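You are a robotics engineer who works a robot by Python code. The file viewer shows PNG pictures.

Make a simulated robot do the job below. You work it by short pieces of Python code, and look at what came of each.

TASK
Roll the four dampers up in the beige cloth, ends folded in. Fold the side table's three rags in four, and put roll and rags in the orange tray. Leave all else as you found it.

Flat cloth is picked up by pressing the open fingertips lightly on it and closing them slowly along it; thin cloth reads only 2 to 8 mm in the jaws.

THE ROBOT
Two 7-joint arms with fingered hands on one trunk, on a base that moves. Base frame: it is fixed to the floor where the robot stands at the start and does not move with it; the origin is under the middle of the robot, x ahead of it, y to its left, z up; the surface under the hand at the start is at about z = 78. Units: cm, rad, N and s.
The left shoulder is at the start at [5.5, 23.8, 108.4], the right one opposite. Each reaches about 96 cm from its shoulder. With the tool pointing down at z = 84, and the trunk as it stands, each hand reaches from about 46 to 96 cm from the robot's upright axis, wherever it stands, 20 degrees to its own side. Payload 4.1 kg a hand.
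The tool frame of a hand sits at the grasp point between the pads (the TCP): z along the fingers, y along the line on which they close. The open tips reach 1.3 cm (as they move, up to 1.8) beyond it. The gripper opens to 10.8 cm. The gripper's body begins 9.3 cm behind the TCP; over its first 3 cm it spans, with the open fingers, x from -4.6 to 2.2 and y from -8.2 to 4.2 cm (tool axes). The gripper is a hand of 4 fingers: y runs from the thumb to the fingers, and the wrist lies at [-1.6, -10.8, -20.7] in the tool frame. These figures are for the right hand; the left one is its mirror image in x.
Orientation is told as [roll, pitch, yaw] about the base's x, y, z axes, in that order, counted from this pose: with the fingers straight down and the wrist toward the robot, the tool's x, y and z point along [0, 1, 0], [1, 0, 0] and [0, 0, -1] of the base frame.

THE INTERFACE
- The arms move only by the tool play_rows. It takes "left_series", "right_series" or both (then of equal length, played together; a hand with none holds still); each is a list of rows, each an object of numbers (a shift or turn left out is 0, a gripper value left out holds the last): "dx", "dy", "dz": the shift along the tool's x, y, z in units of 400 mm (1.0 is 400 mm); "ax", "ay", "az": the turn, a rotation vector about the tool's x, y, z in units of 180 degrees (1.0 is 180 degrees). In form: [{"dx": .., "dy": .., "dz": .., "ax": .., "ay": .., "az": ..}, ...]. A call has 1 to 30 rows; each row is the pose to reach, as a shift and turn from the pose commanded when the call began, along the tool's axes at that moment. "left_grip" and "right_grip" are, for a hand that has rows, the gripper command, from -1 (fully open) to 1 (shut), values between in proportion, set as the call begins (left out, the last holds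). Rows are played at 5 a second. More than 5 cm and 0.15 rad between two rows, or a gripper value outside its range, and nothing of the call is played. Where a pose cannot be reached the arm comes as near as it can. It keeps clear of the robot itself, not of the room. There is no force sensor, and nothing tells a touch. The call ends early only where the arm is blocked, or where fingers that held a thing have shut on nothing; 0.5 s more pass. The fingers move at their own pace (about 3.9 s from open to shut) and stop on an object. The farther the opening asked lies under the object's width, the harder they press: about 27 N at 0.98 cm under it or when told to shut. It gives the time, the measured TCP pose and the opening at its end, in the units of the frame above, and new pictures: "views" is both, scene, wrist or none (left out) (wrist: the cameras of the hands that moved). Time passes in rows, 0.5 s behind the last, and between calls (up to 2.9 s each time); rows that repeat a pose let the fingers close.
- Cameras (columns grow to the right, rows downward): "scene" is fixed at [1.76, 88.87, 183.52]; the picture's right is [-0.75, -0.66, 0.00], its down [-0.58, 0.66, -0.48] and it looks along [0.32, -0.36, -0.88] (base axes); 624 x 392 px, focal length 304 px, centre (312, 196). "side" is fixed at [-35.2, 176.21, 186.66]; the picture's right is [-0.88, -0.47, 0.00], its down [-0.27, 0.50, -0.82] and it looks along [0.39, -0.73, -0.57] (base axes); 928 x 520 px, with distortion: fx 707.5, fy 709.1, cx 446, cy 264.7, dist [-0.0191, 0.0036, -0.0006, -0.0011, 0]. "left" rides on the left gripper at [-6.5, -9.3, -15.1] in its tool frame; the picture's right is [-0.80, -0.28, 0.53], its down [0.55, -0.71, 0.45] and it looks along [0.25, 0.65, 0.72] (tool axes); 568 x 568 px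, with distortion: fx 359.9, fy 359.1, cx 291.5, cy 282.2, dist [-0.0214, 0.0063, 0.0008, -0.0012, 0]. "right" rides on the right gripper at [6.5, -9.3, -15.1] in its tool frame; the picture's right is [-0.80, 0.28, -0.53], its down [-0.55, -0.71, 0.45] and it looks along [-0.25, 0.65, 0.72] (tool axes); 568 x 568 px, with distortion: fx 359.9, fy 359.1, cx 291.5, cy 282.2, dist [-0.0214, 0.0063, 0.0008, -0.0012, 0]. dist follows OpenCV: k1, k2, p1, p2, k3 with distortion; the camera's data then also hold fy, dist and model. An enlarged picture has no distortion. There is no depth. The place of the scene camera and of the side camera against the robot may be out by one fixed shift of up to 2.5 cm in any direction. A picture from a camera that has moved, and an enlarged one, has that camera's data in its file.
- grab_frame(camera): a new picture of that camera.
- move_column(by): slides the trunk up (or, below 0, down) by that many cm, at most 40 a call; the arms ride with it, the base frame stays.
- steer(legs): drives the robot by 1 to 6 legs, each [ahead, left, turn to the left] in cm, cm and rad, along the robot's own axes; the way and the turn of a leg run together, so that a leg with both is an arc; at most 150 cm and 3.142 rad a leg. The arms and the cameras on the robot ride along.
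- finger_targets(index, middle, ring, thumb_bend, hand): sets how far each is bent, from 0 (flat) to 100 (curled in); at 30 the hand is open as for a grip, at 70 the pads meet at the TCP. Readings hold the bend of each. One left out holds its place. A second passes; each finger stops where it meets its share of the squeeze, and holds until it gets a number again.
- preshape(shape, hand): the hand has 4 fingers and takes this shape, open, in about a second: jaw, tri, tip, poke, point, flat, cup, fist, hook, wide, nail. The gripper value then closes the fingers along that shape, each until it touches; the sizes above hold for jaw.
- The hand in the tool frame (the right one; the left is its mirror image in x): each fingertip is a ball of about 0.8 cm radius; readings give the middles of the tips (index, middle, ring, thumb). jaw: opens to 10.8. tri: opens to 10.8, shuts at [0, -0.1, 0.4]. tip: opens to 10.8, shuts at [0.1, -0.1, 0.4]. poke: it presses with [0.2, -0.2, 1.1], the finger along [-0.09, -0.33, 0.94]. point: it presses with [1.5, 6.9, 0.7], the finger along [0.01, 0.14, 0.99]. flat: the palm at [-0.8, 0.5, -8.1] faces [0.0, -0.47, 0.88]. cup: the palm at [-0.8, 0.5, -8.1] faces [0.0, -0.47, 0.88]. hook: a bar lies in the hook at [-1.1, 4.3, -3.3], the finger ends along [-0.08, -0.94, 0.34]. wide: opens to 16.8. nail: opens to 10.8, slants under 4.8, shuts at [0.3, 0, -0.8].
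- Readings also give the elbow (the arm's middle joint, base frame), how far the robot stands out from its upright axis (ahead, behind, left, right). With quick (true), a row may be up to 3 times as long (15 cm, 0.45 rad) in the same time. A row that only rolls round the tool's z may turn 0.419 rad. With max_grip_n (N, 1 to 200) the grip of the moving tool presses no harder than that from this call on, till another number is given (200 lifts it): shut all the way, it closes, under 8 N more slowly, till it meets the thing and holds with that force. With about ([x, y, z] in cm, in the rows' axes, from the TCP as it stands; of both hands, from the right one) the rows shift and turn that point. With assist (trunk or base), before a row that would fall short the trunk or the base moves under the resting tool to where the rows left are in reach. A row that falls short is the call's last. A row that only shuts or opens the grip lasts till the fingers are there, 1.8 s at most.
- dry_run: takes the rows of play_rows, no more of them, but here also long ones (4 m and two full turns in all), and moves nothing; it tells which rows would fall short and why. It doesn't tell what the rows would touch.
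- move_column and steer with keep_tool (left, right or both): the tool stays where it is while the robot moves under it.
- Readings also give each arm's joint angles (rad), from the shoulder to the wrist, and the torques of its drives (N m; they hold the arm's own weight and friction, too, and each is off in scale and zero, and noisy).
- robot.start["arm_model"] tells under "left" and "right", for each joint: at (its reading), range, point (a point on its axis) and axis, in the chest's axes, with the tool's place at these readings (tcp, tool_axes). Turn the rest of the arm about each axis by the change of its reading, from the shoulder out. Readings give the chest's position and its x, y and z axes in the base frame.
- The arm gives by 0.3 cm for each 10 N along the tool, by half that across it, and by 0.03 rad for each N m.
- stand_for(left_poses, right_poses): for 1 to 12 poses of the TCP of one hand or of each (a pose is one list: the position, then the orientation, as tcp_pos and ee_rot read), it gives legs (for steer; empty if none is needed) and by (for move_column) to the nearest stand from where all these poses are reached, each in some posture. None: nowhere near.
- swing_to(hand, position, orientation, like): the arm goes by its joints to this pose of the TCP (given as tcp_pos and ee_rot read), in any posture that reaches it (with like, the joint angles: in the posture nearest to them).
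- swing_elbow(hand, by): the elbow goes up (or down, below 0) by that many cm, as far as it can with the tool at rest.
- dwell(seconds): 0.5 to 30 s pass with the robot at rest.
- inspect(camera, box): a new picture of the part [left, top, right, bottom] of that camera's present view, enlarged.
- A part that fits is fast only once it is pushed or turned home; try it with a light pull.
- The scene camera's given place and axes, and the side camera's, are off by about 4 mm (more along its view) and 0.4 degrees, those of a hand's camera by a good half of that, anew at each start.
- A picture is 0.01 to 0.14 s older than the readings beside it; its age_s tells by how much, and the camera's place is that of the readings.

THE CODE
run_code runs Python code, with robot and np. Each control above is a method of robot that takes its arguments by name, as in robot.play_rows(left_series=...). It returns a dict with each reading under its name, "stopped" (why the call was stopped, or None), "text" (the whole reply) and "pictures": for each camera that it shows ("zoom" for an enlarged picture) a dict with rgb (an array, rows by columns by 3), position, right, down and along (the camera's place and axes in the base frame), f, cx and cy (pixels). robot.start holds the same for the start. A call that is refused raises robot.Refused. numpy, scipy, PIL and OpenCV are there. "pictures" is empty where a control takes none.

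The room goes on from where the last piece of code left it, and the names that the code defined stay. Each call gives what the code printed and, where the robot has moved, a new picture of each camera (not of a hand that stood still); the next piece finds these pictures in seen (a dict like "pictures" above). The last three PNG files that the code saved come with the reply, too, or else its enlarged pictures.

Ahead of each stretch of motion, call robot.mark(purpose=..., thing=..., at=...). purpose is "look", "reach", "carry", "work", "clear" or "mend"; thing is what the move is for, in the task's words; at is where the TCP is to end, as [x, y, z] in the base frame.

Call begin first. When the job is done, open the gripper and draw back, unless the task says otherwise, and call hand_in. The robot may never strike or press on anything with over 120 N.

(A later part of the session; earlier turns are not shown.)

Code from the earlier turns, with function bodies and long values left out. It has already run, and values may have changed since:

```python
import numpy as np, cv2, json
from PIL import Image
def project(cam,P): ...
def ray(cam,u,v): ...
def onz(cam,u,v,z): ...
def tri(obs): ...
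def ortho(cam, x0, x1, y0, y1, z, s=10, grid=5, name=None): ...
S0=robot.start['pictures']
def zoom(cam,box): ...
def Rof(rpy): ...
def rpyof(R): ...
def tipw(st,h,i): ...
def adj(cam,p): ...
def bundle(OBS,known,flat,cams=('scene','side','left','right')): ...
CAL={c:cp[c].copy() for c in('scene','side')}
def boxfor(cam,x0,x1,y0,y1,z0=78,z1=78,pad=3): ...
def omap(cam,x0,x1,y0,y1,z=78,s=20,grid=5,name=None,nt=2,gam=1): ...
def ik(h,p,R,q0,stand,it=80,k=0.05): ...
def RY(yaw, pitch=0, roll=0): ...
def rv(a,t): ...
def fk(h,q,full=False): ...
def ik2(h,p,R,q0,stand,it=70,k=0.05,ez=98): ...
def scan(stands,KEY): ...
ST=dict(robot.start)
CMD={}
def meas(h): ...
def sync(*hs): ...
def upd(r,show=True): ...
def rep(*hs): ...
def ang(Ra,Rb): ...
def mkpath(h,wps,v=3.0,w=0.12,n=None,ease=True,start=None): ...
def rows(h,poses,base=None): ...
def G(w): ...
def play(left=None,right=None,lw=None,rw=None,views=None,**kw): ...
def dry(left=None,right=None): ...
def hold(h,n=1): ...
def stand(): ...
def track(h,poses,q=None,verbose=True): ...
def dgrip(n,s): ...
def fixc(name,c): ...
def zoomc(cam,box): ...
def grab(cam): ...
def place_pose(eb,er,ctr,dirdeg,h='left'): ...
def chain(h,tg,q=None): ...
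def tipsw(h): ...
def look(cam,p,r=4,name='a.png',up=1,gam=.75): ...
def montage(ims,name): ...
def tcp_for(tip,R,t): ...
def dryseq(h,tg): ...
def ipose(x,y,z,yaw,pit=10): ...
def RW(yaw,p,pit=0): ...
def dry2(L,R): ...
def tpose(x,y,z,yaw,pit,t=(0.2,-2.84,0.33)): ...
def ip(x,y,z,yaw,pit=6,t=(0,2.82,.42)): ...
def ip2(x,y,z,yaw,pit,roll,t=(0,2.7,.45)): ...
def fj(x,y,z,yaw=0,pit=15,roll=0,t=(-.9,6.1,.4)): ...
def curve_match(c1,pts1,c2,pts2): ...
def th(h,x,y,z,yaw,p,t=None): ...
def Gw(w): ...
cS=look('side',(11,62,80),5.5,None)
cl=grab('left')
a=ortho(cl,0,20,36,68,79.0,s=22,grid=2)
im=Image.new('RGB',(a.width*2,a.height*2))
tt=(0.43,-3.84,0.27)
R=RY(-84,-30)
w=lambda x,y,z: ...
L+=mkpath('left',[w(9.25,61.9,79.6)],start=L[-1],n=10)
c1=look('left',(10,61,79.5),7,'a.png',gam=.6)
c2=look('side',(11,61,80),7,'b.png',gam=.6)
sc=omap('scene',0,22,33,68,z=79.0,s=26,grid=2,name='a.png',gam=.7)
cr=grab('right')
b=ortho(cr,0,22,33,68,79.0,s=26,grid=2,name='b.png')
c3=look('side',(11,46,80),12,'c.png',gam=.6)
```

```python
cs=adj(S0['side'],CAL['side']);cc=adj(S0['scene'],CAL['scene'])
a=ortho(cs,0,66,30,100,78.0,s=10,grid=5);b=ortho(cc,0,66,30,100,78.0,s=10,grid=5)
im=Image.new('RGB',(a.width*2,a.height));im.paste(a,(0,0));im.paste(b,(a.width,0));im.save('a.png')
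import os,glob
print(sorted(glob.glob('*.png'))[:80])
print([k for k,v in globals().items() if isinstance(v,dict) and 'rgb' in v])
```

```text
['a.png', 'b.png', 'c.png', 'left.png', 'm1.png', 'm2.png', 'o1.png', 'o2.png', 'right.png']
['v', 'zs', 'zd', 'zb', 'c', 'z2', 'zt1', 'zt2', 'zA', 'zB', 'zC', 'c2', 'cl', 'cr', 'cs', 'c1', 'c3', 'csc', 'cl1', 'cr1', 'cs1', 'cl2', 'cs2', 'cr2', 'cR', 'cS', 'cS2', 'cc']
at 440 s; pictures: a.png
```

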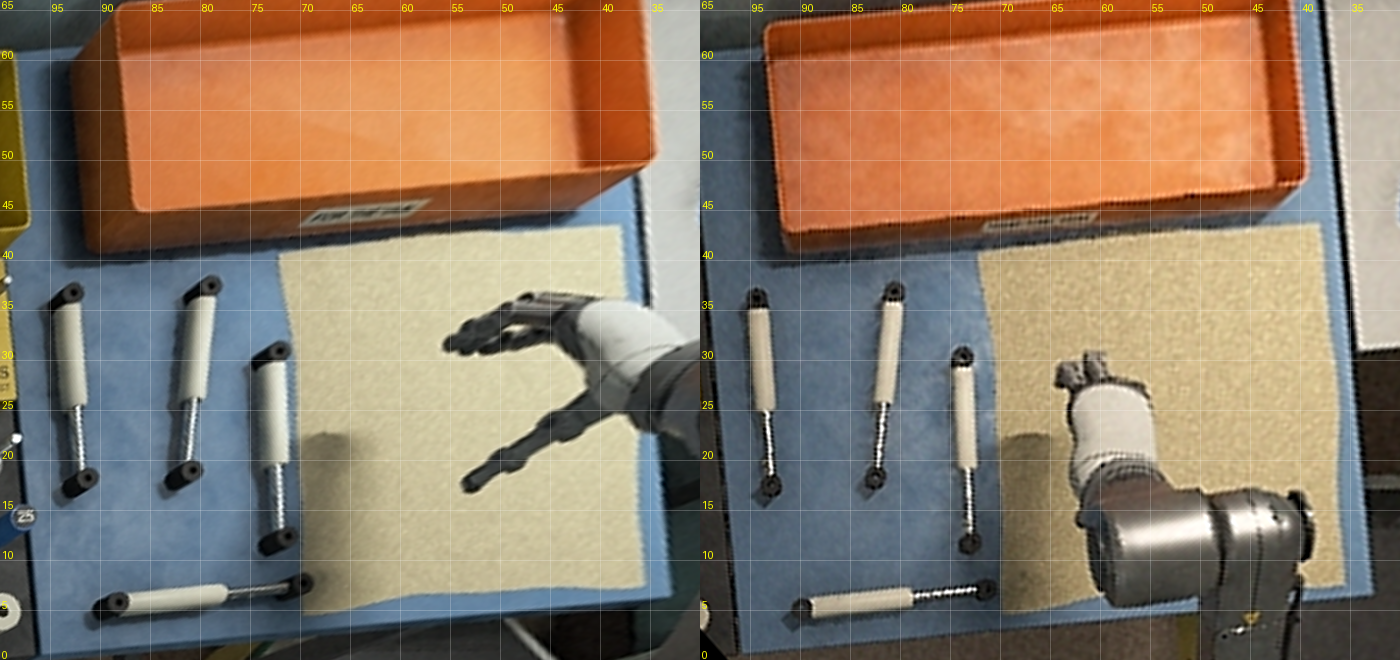

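```python
robot.mark(purpose='mend',thing='roll, moved away from the table edge',at=[12.9,50.3,79.5])
r=upd(robot.preshape(shape='wide',hand='right'))
RR=RY(6.5,0,4)
L=mkpath('left',[w(8.9,65.5,80.6),(np.array([13,71,85.5]),RY(-78,-22))],n=12)
Rr=mkpath('right',[((11.5,47,86.5),RY(14,1,3)),((12.9,50.3,83.5),RR)],n=12)
print(dry2(L,Rr))
r=play(L,Rr,right_grip=Gw(13.2))
rep('left');rep('right')
print([tipw(ST,'right',i) for i in range(4)])
c1=look('left',(11,60,79.5),7,'a.png',gam=.6)
c2=look('side',(11,58,80),10,'b.png',gam=.6)
c3=look('right',(12,52,79.5),11,'c.png',gam=.6)
```

```text
every row is in reach
left [12.98 71.03 85.4 ] cmd [13.  71.  85.5] rpy [ -0.23 -22.12 -78.09] w 6.38 elb [-22.0, 85.7, 110.7] 
   tips [[0.0, 3.8, 0.48], [0.97, -0.37, -5.1], [2.71, -0.77, -5.92], [0.43, -3.84, 0.27]] 
   q [0.911, 0.871, -1.004, 1.487, 2.269, -1.25, -1.491] tq [21.1, 9.06, 6.82, 3.18, 0.54, 0.1, 0.06]
right [12.94 50.15 83.3 ] cmd [12.9 50.3 83.5] rpy [4.18 0.11 6.47] w 13.15 elb [25.7, 37.7, 126.4] 
   tips [[0.91, 7.27, -0.24], [-0.96, 7.41, -0.37], [-2.71, 7.37, -0.74], [-0.86, -7.35, -0.46]] 
   q [1.662, 0.298, -1.948, 2.007, -2.185, 1.475, -0.384] tq [20.39, 7.72, 7.94, 2.41, 0.31, 0.67, -0.21]
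[array([20.06, 51.85, 83.59]), array([20.41, 50.01, 83.58]), array([20.57, 48.24, 83.83]), array([ 5.74, 48.44, 83.71])]
at 444 s; pictures: scene, right, left, side, a.png, b.png, c.png
```

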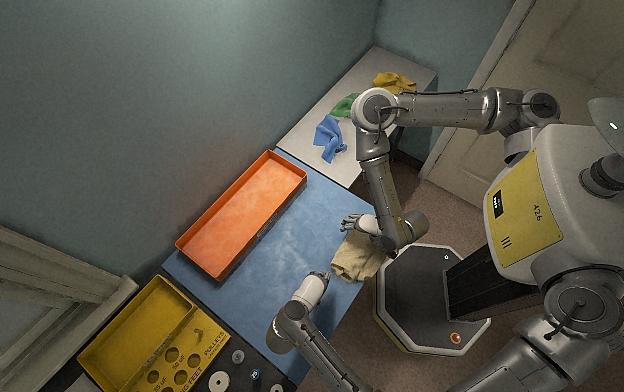

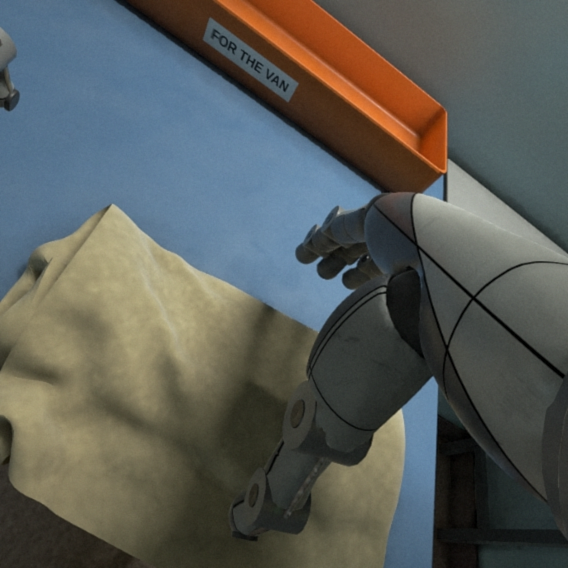

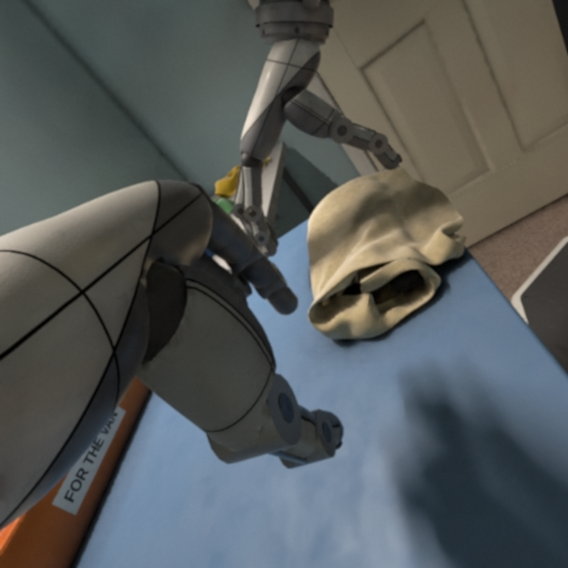

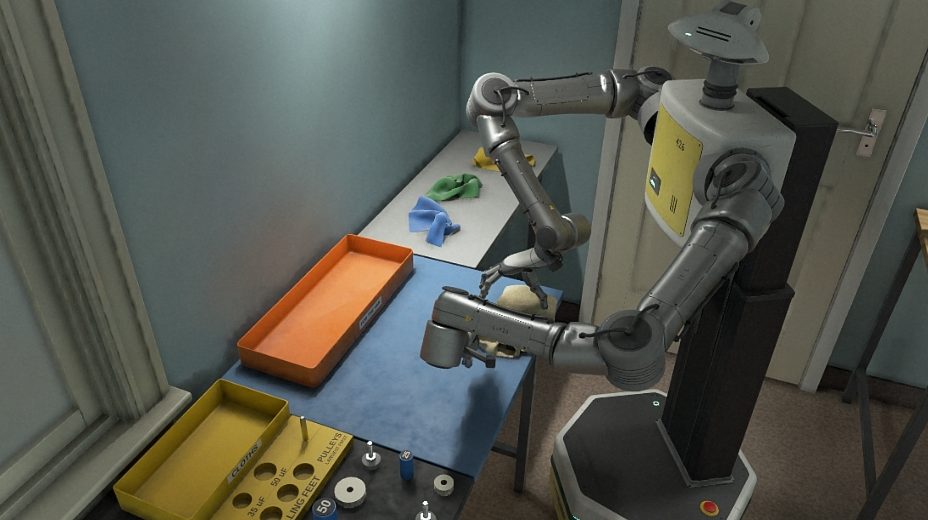

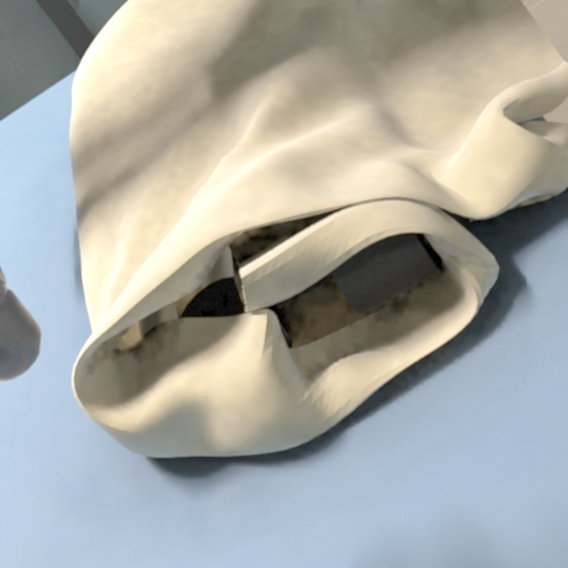

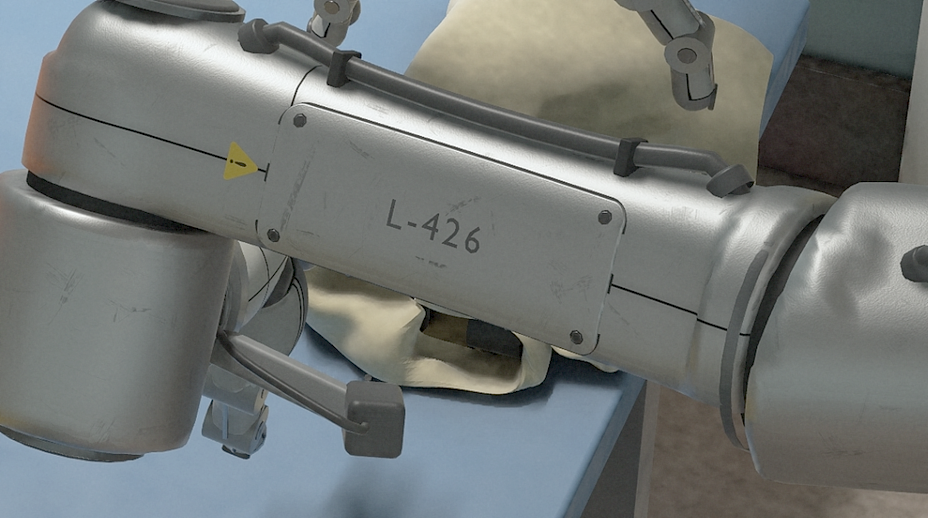

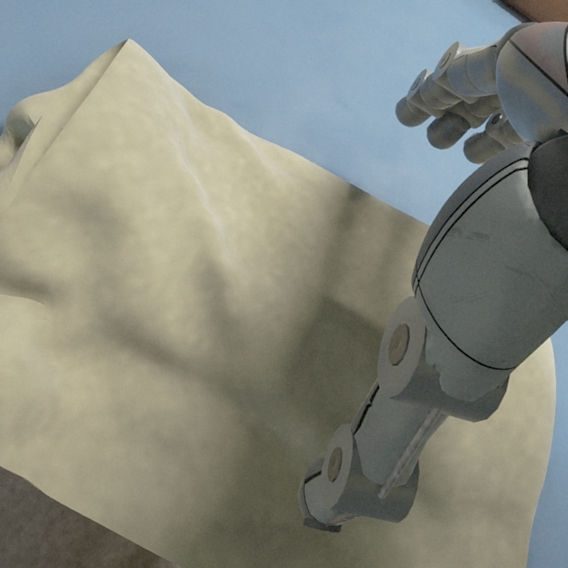

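```python
r=play(right=mkpath('right',[((12.85,50.7,79.55),RR)],n=5))
r=play(right=hold('right',12),right_grip=1,max_grip_n=14)
rep('right')
print([tipw(ST,'right',i) for i in range(4)])
c1=look('left',(12,60,80),7,'a.png',gam=.6)
c3=look('right',(12,52,79.5),11,'c.png',gam=.6)
c2=look('scene',(12,51,80),15,'b.png',up=2,gam=.7)
```

```text
right [12.92 50.49 79.43] cmd [12.85 50.7  79.55] rpy [4.18 0.   6.47] w 8.95 elb [25.1, 38.3, 123.2] 
   tips [[0.71, 5.31, 0.69], [-0.97, 5.01, 0.46], [-2.75, 4.91, 0.01], [-0.45, -4.63, 0.3]] 
   q [1.593, 0.253, -1.988, 1.93, -2.244, 1.457, -0.377] tq [19.55, 7.53, 7.39, 2.08, 0.42, 0.49, -0.26]
[array([18.11, 51.84, 78.79]), array([18.  , 50.13, 78.9 ]), array([18.11, 48.32, 79.22]), array([ 8.37, 49.54, 79.1 ])]
at 451 s; pictures: scene, right, side, a.png, c.png, b.png
```

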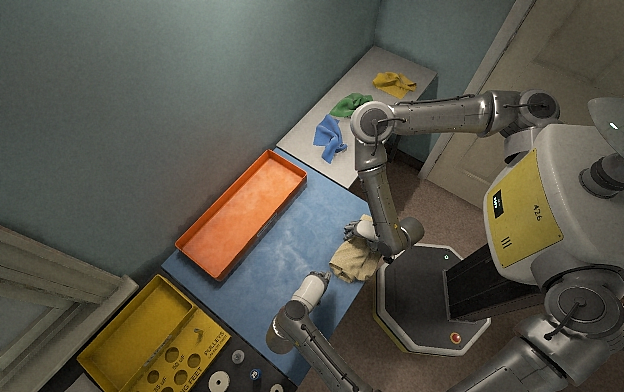

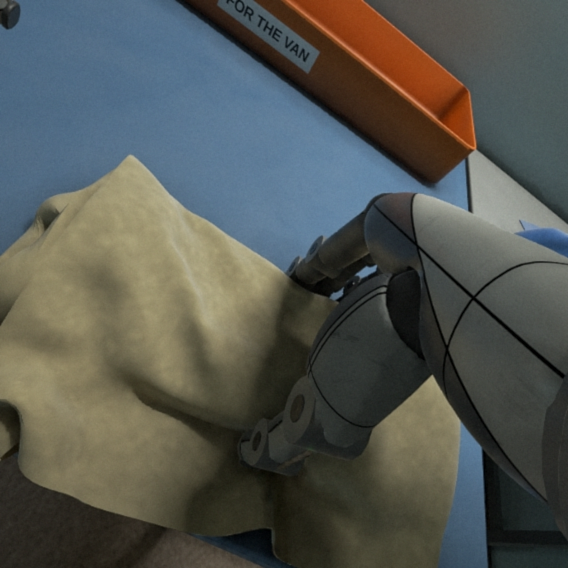

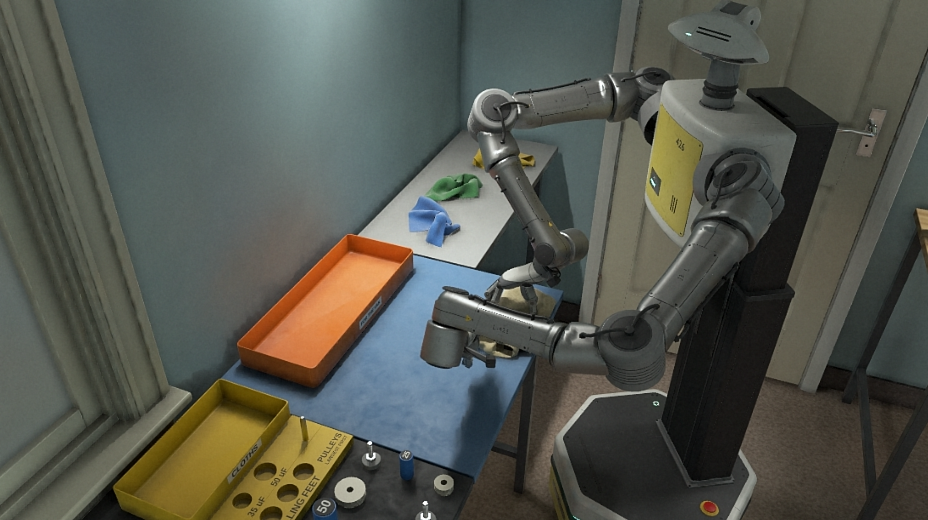

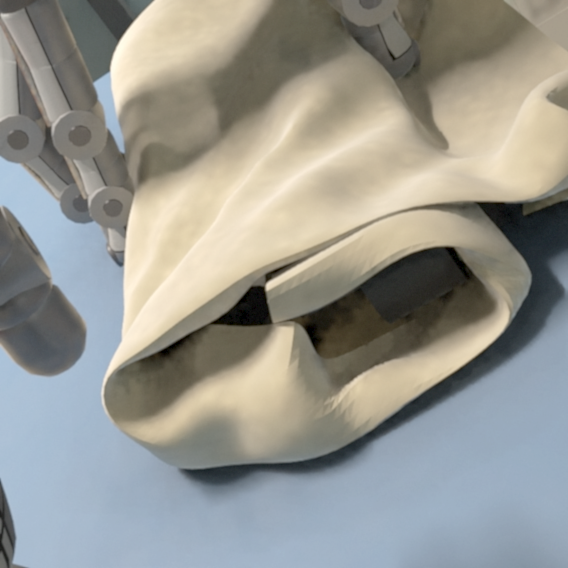

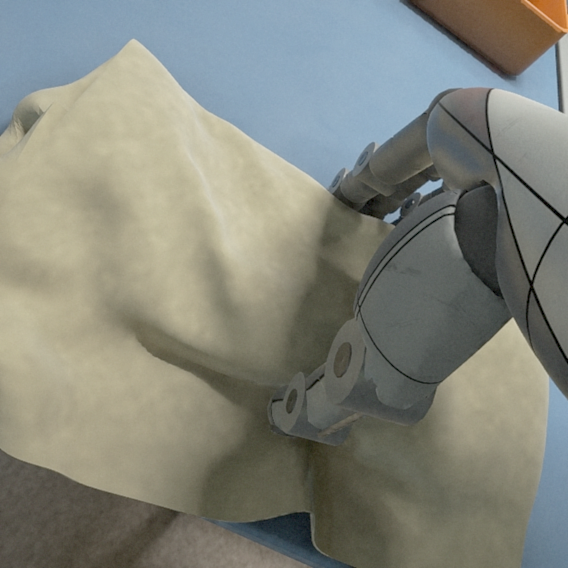

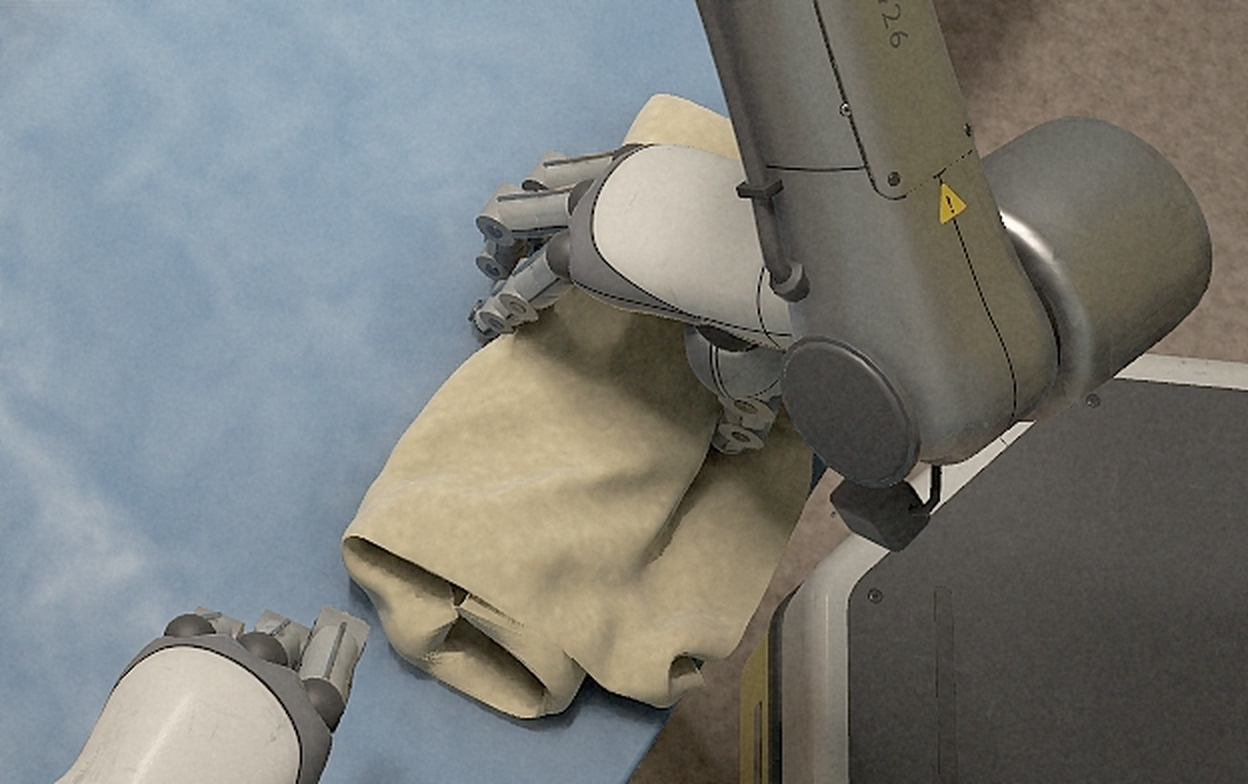

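```python
p=CMD['right'][0]
r=play(right=mkpath('right',[(p+[0.3,0,2.0],RR)],n=8))
rep('right')
print([tipw(ST,'right',i) for i in range(4)])
c1=look('left',(12,58,81),8,'a.png',gam=.6)
c3=look('right',(12,52,81),11,'c.png',gam=.6)
c2=look('scene',(12,51,81),15,'b.png',up=2,gam=.7)
```

```text
right [13.33 50.51 81.5 ] cmd [13.15 50.7  81.55] rpy [ 4.18 -0.11  6.59] w 5.45 elb [25.5, 37.9, 125.0] 
   tips [[0.83, 4.09, 0.53], [-0.99, 3.49, 0.37], [-2.7, 4.13, 0.01], [-0.2, -3.02, 0.18]] 
   q [1.632, 0.283, -1.967, 1.963, -2.215, 1.461, -0.391] tq [19.12, 6.17, 7.79, 2.46, 0.62, 0.15, -0.27]
[array([17.29, 51.84, 81.04]), array([16.91, 49.96, 81.07]), array([17.74, 48.31, 81.3 ]), array([10.35, 49.98, 81.3 ])]
at 457 s; pictures: scene, right, side, a.png, c.png, b.png
```

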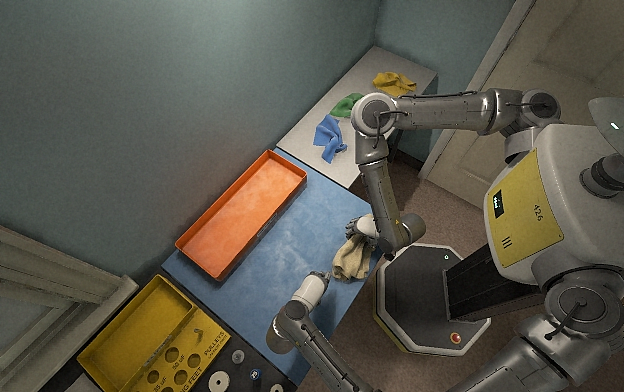

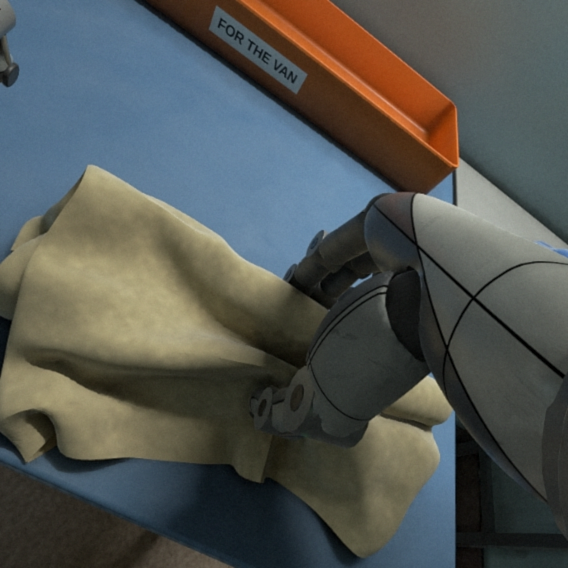

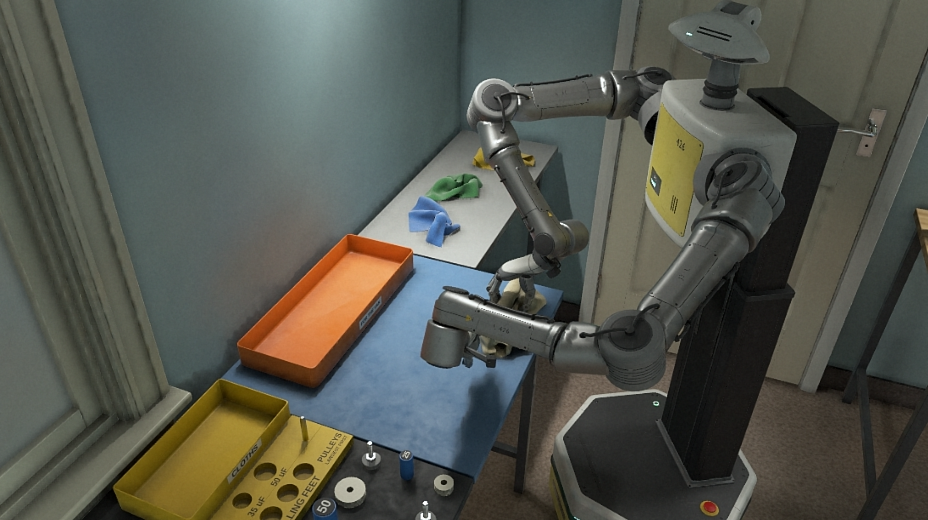

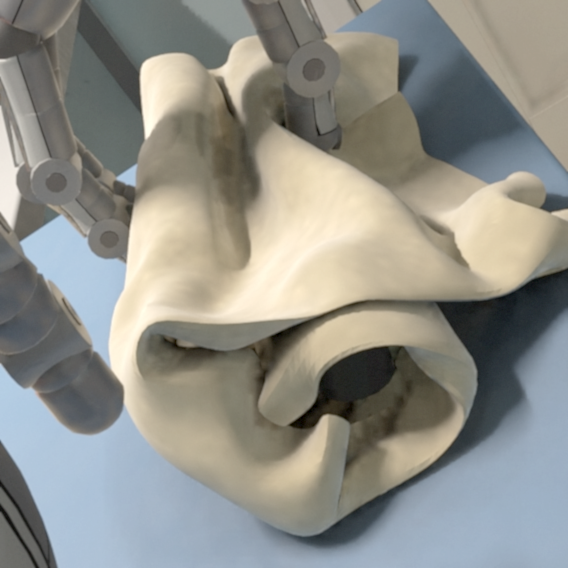

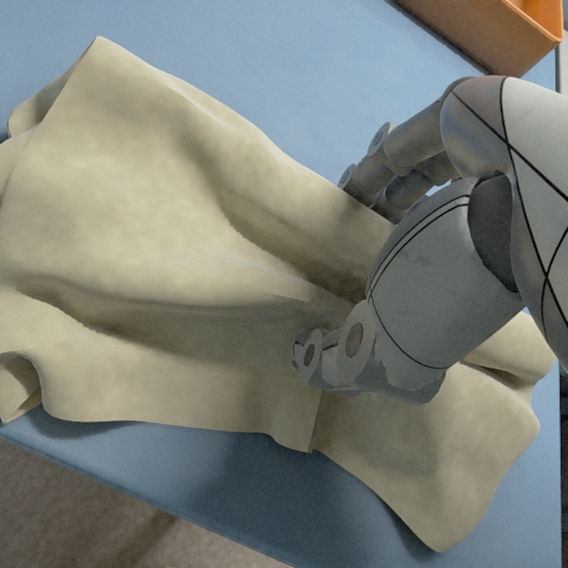

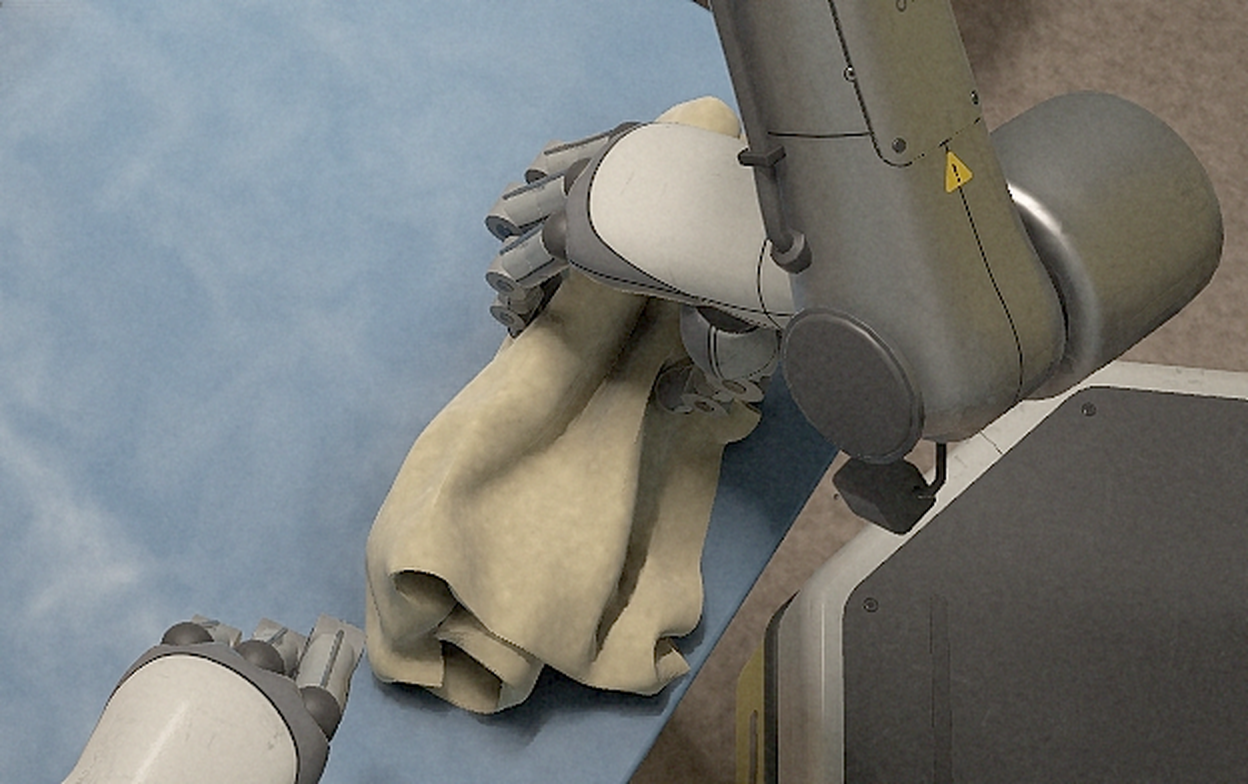

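```python
p=CMD['right'][0]
r=play(right=mkpath('right',[(p+[1.0,0.1,2.0],RR),(p+[5,0.6,3.5],RR)],n=10))
rep('right')
print([tipw(ST,'right',i) for i in range(4)])
c1=look('left',(15,58,82),9,'a.png',gam=.6)
c3=look('right',(17,52,83),11,'c.png',gam=.6)
c2=look('scene',(17,51,83),15,'b.png',up=2,gam=.7)
```

```text
STOPPED: stopped in row 7 (right hand): the held thing left the tool; the commanded pose is now the measured one
t: 459.2
left_tcp_pos: [12.99, 70.98, 85.42]
left_ee_rot: [-0.004, -0.386, -1.363]
left_width: 6.38
left_shape: tip
left_bend: [47.0, 93.0, 95.0, 44.0]
left_fingertips: [[0.0, 3.8, 0.48], [0.97, -0.37, -5.1], [2.71, -0.77, -5.92], [0.43, -3.84, 0.27]]
left_joint angles: [0.911, 0.873, -1.004, 1.489, 2.269, -1.25, -1.491]
left_joint torques: [21.48, 8.75, 7.16, 2.73, 0.62, 0.04, -0.06]
left_elbow: [-22.0, 85.7, 110.7]
right_tcp_pos: [16.27, 50.83, 84.52]
right_ee_rot: [0.075, 0.002, 0.113]
right_width: 2.33
right_shape: wide
right_bend: [58.0, 65.0, 55.0, 63.0]
right_fingertips: [[0.88, 2.4, 0.
right [16.27 50.83 84.52] cmd [16.27 50.83 84.52] rpy [4.3  0.11 6.47] w 2.33 elb [27.1, 35.7, 128.4] 
   tips [[0.88, 2.4, 0.39], [-1.05, 1.44, 0.4], [-2.66, 2.79, 0.07], [-0.02, -1.4, 0.17]] 
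   q [1.689, 0.377, -1.955, 1.986, -2.18, 1.412, -0.466] tq [21.0, 7.41, 8.18, 2.03, 0.36, 0.46, -0.28]
[array([18.55, 52.  , 84.19]), array([17.81, 49.98, 84.04]), array([19.34, 48.51, 84.25]), array([14.88, 50.66, 84.35])]
at 460 s; pictures: scene, right, side, a.png, c.png, b.png
```

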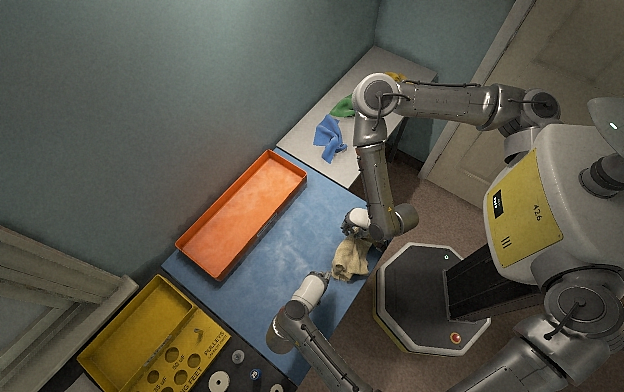

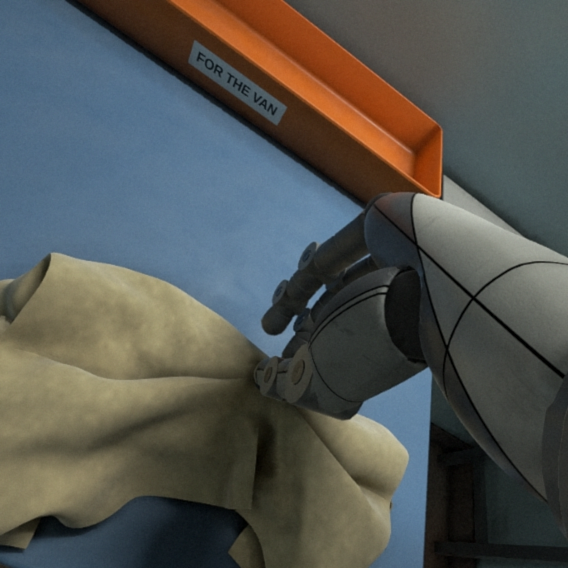

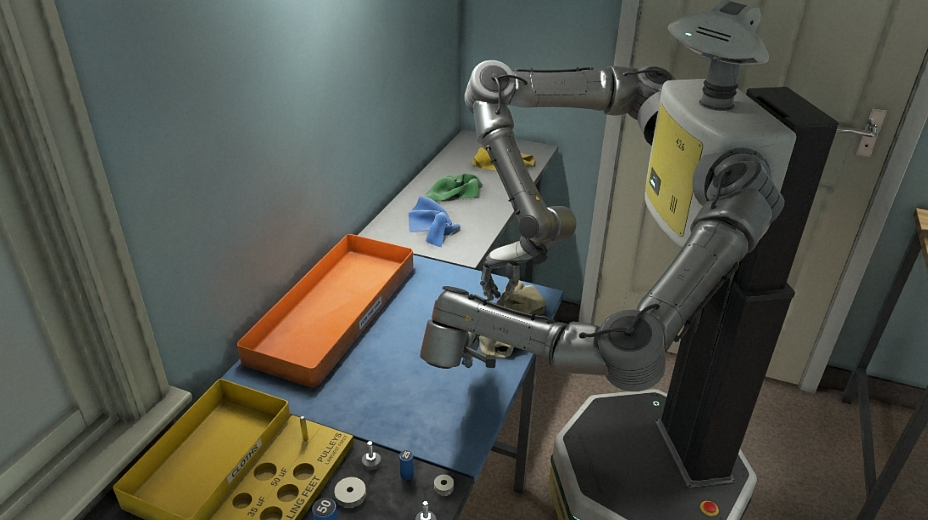

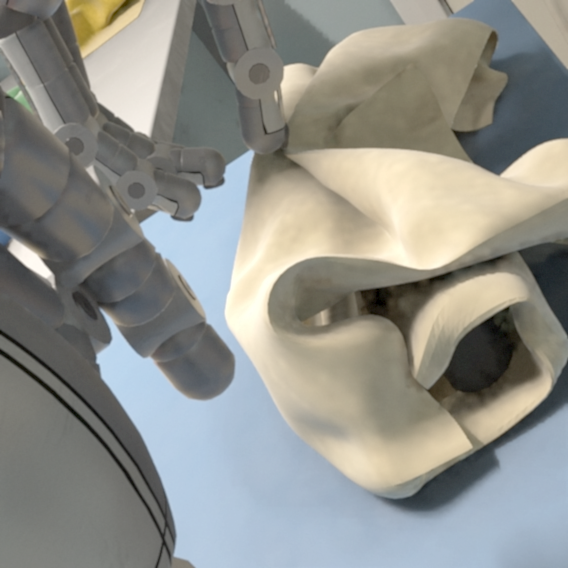

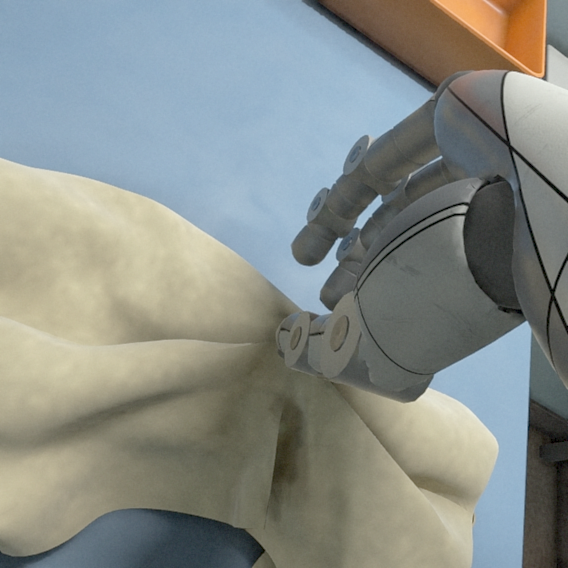

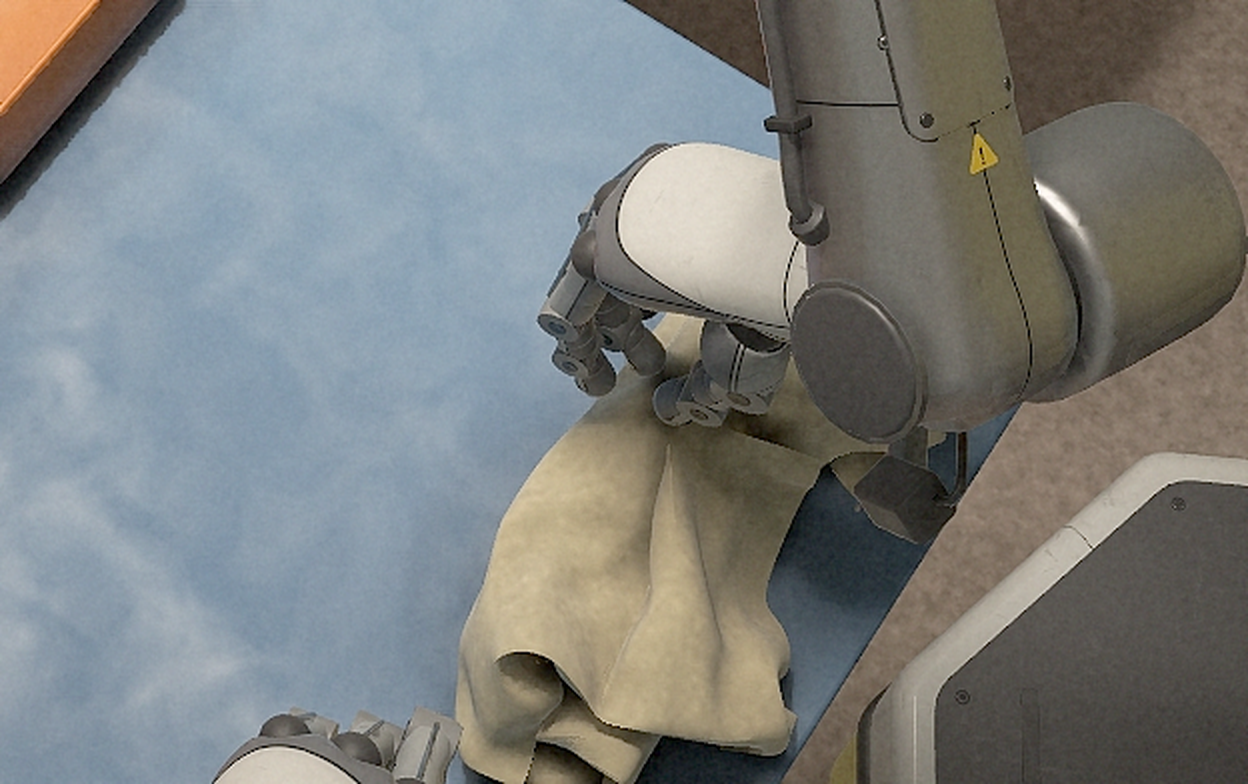

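```python
sc=omap('scene',2,26,33,68,z=80.0,s=26,grid=2,name='a.png',gam=.7)
cr=grab('right');b=ortho(cr,2,26,33,68,80.0,s=26,grid=2,name='b.png')
c1=look('left',(14,58,80),10,'c.png',gam=.6)
```

```text
at 460 s; pictures: a.png, b.png, c.png
```

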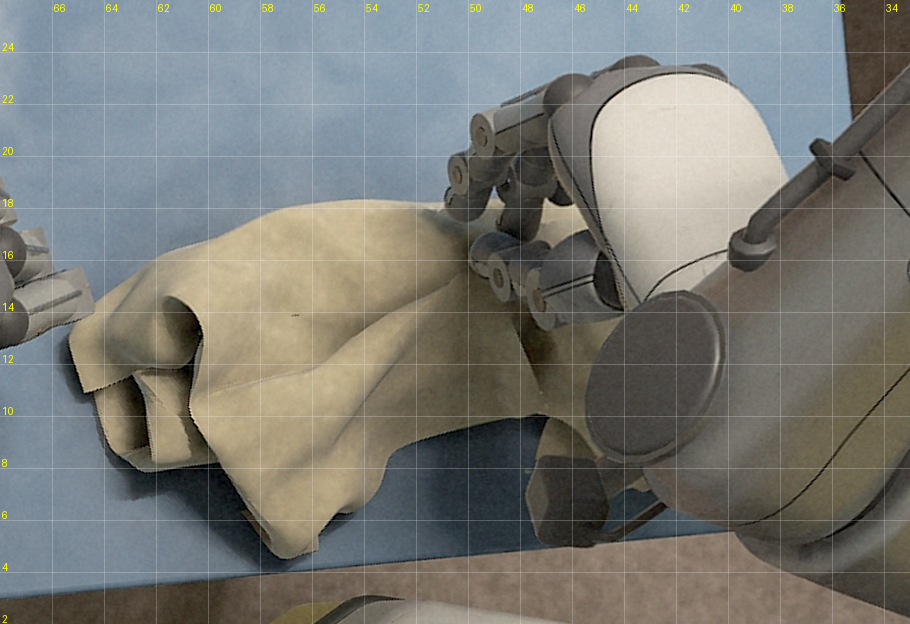

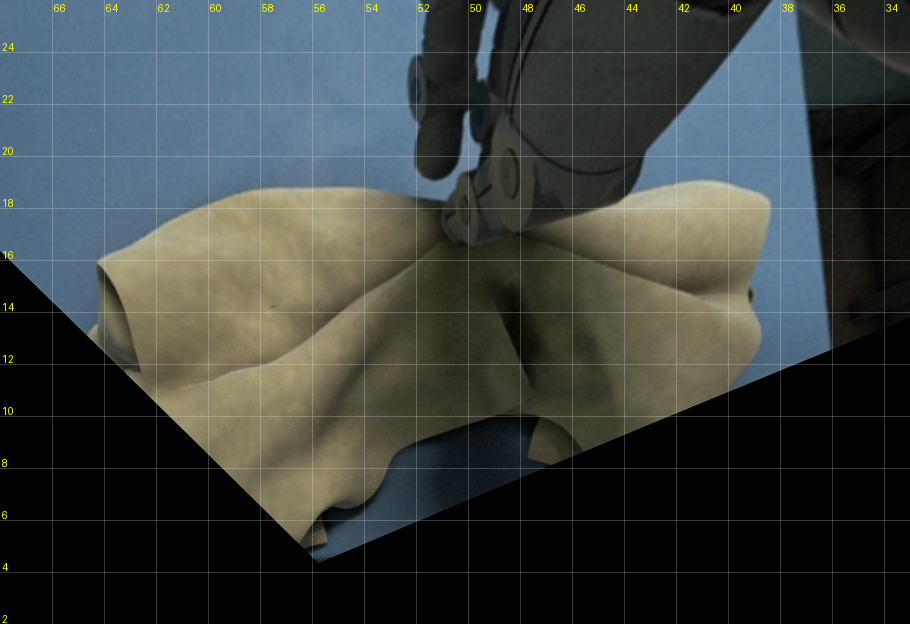

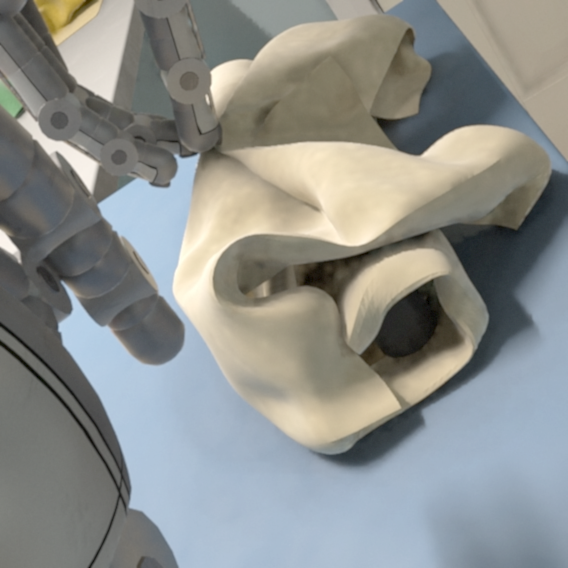

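```python
robot.mark(purpose='mend',thing='tail of the beige cloth, corners',at=[8.5,42,88])
p=CMD['right'][0]
Rr=mkpath('right',[(p+[-0.3,-0.3,3],RR),((10,42,89),RY(28,3))],n=10)
L=mkpath('left',[((11,66,89),RY(-50,-10)),((7.5,60,89),RY(-22,-3))],n=12)
print(dry2(L,Rr+[Rr[-1]]*2))
r=play(L,Rr,lw=4,right_grip=Gw(5))
r=upd(robot.preshape(shape='tip',hand='right'))
rep('left');rep('right')
c1=look('left',(11,56,80),11,'a.png',gam=.6)
c2=look('right',(11,46,80),11,'b.png',gam=.6)
c3=look('side',(11,53,80),14,'c.png',gam=.6)
```

```text
every row is in reach
left [ 7.44 60.01 89.02] cmd [ 7.5 60.  89. ] rpy [ -0.23  -2.81 -22.29] w 4.08 elb [-30.3, 86.4, 109.6] 
   tips [[0.0, 2.72, 0.31], [0.96, -0.43, -5.14], [2.73, -0.89, -5.99], [0.29, -2.85, 0.22]] 
   q [0.75, 1.03, -1.236, 2.438, 0.599, -0.951, 0.654] tq [14.48, 7.02, 5.75, 5.83, -1.68, 0.85, 0.01]
right [10.06 42.   88.98] cmd [10. 42. 89.] rpy [ 0.    2.98 28.19] w 10.6 elb [26.9, 35.0, 132.4] 
   tips [[-0.05, 6.12, 0.29], [-0.97, -0.28, -4.73], [-2.68, -0.76, -5.67], [-0.73, -6.17, 0.19]] 
   q [1.785, 0.419, -1.967, 2.389, -2.278, 1.445, -0.511] tq [18.46, 6.69, 6.77, 3.04, 0.47, 0.52, -0.29]
at 464 s; pictures: scene, right, left, side, a.png, b.png, c.png
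```

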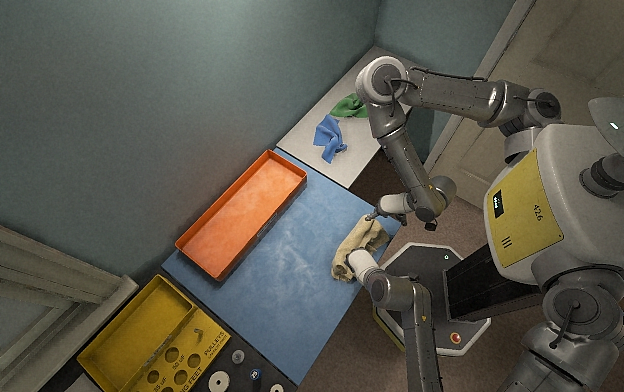

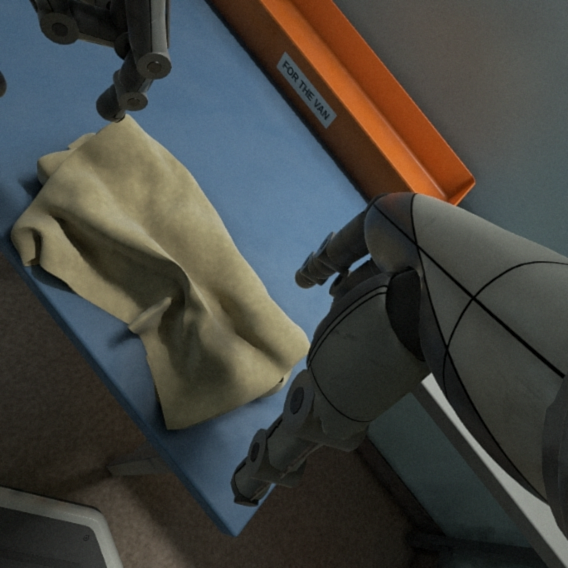

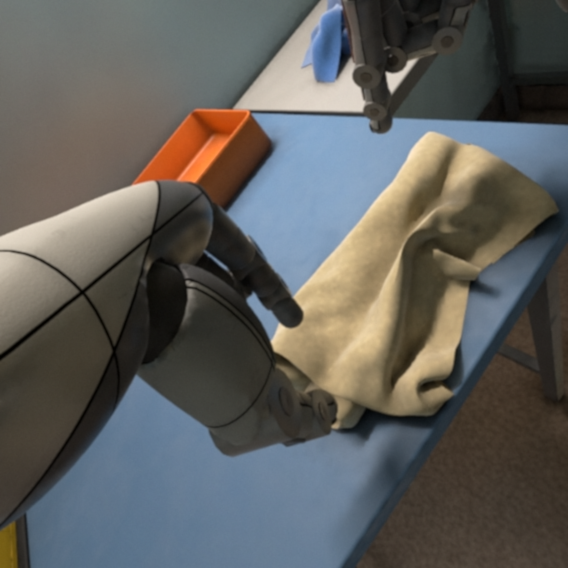

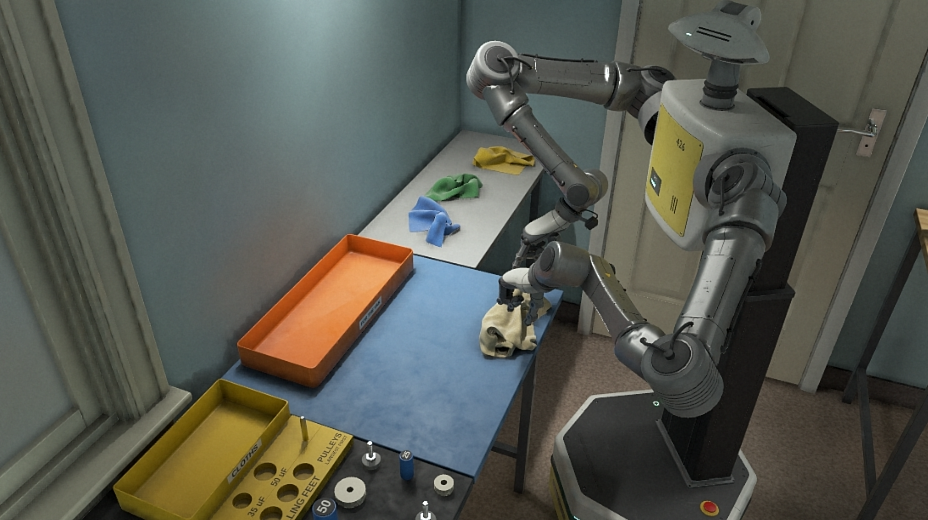

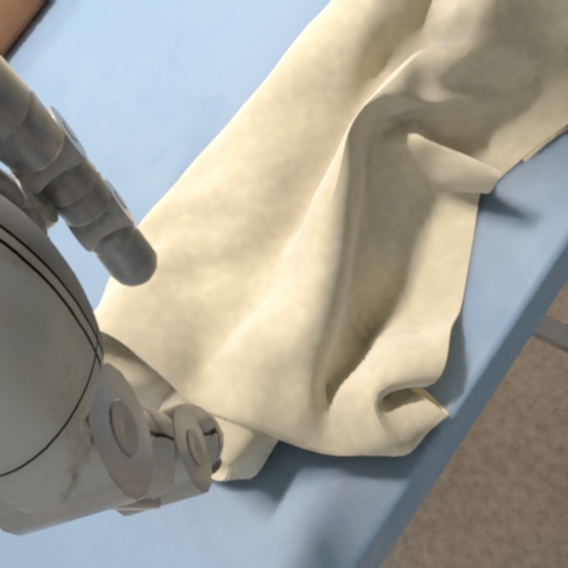

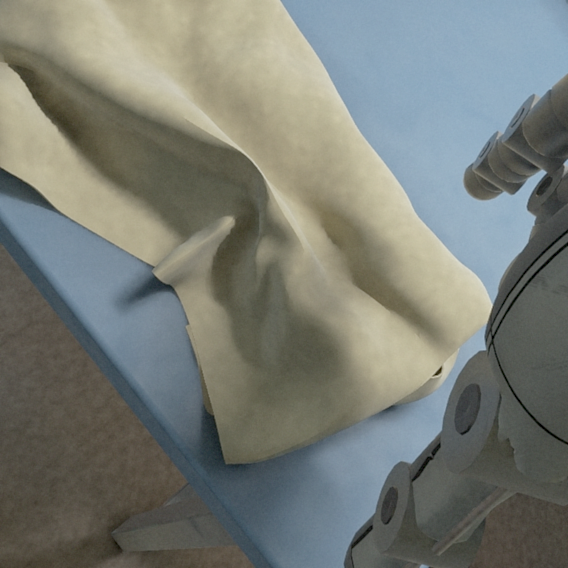

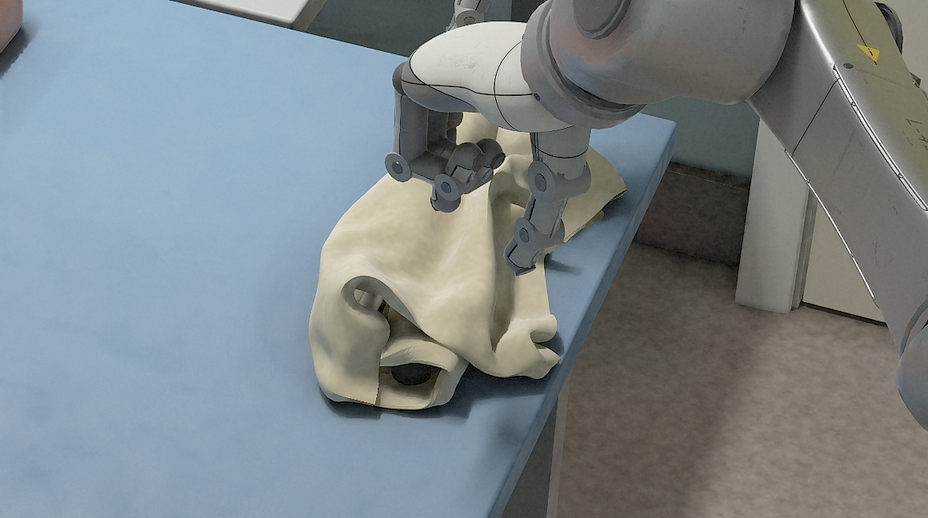

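```python
cA=look('side',(6,57,79),5,'a.png',gam=.6)
cB=look('left',(6,57,79),4,'b.png',gam=.6)
cC=look('right',(8,43,79),5,'c.png',gam=.6)
print('R corner',tri([(c2,226,463),(c3,626,191)]))
print('L tip low',tri([(c1,448,415),(c3,560,358)]))
print('pleat',tri([(c1,500,178),(c2,153,271)]))
print('R strip corner',tri([(c1,524,160),(c2,186,326)]))
```

```text
R corner (array([ 5.99, 41.77, 78.96]), array([0.02, 0.02]))
L tip low (array([ 4.01, 56.06, 78.26]), array([0.07, 0.07]))
pleat (array([ 6.74, 48.66, 80.65]), array([0.13, 0.13]))
R strip corner (array([ 7.45, 46.72, 78.4 ]), array([0.05, 0.05]))
at 464 s; pictures: a.png, b.png, c.png
```

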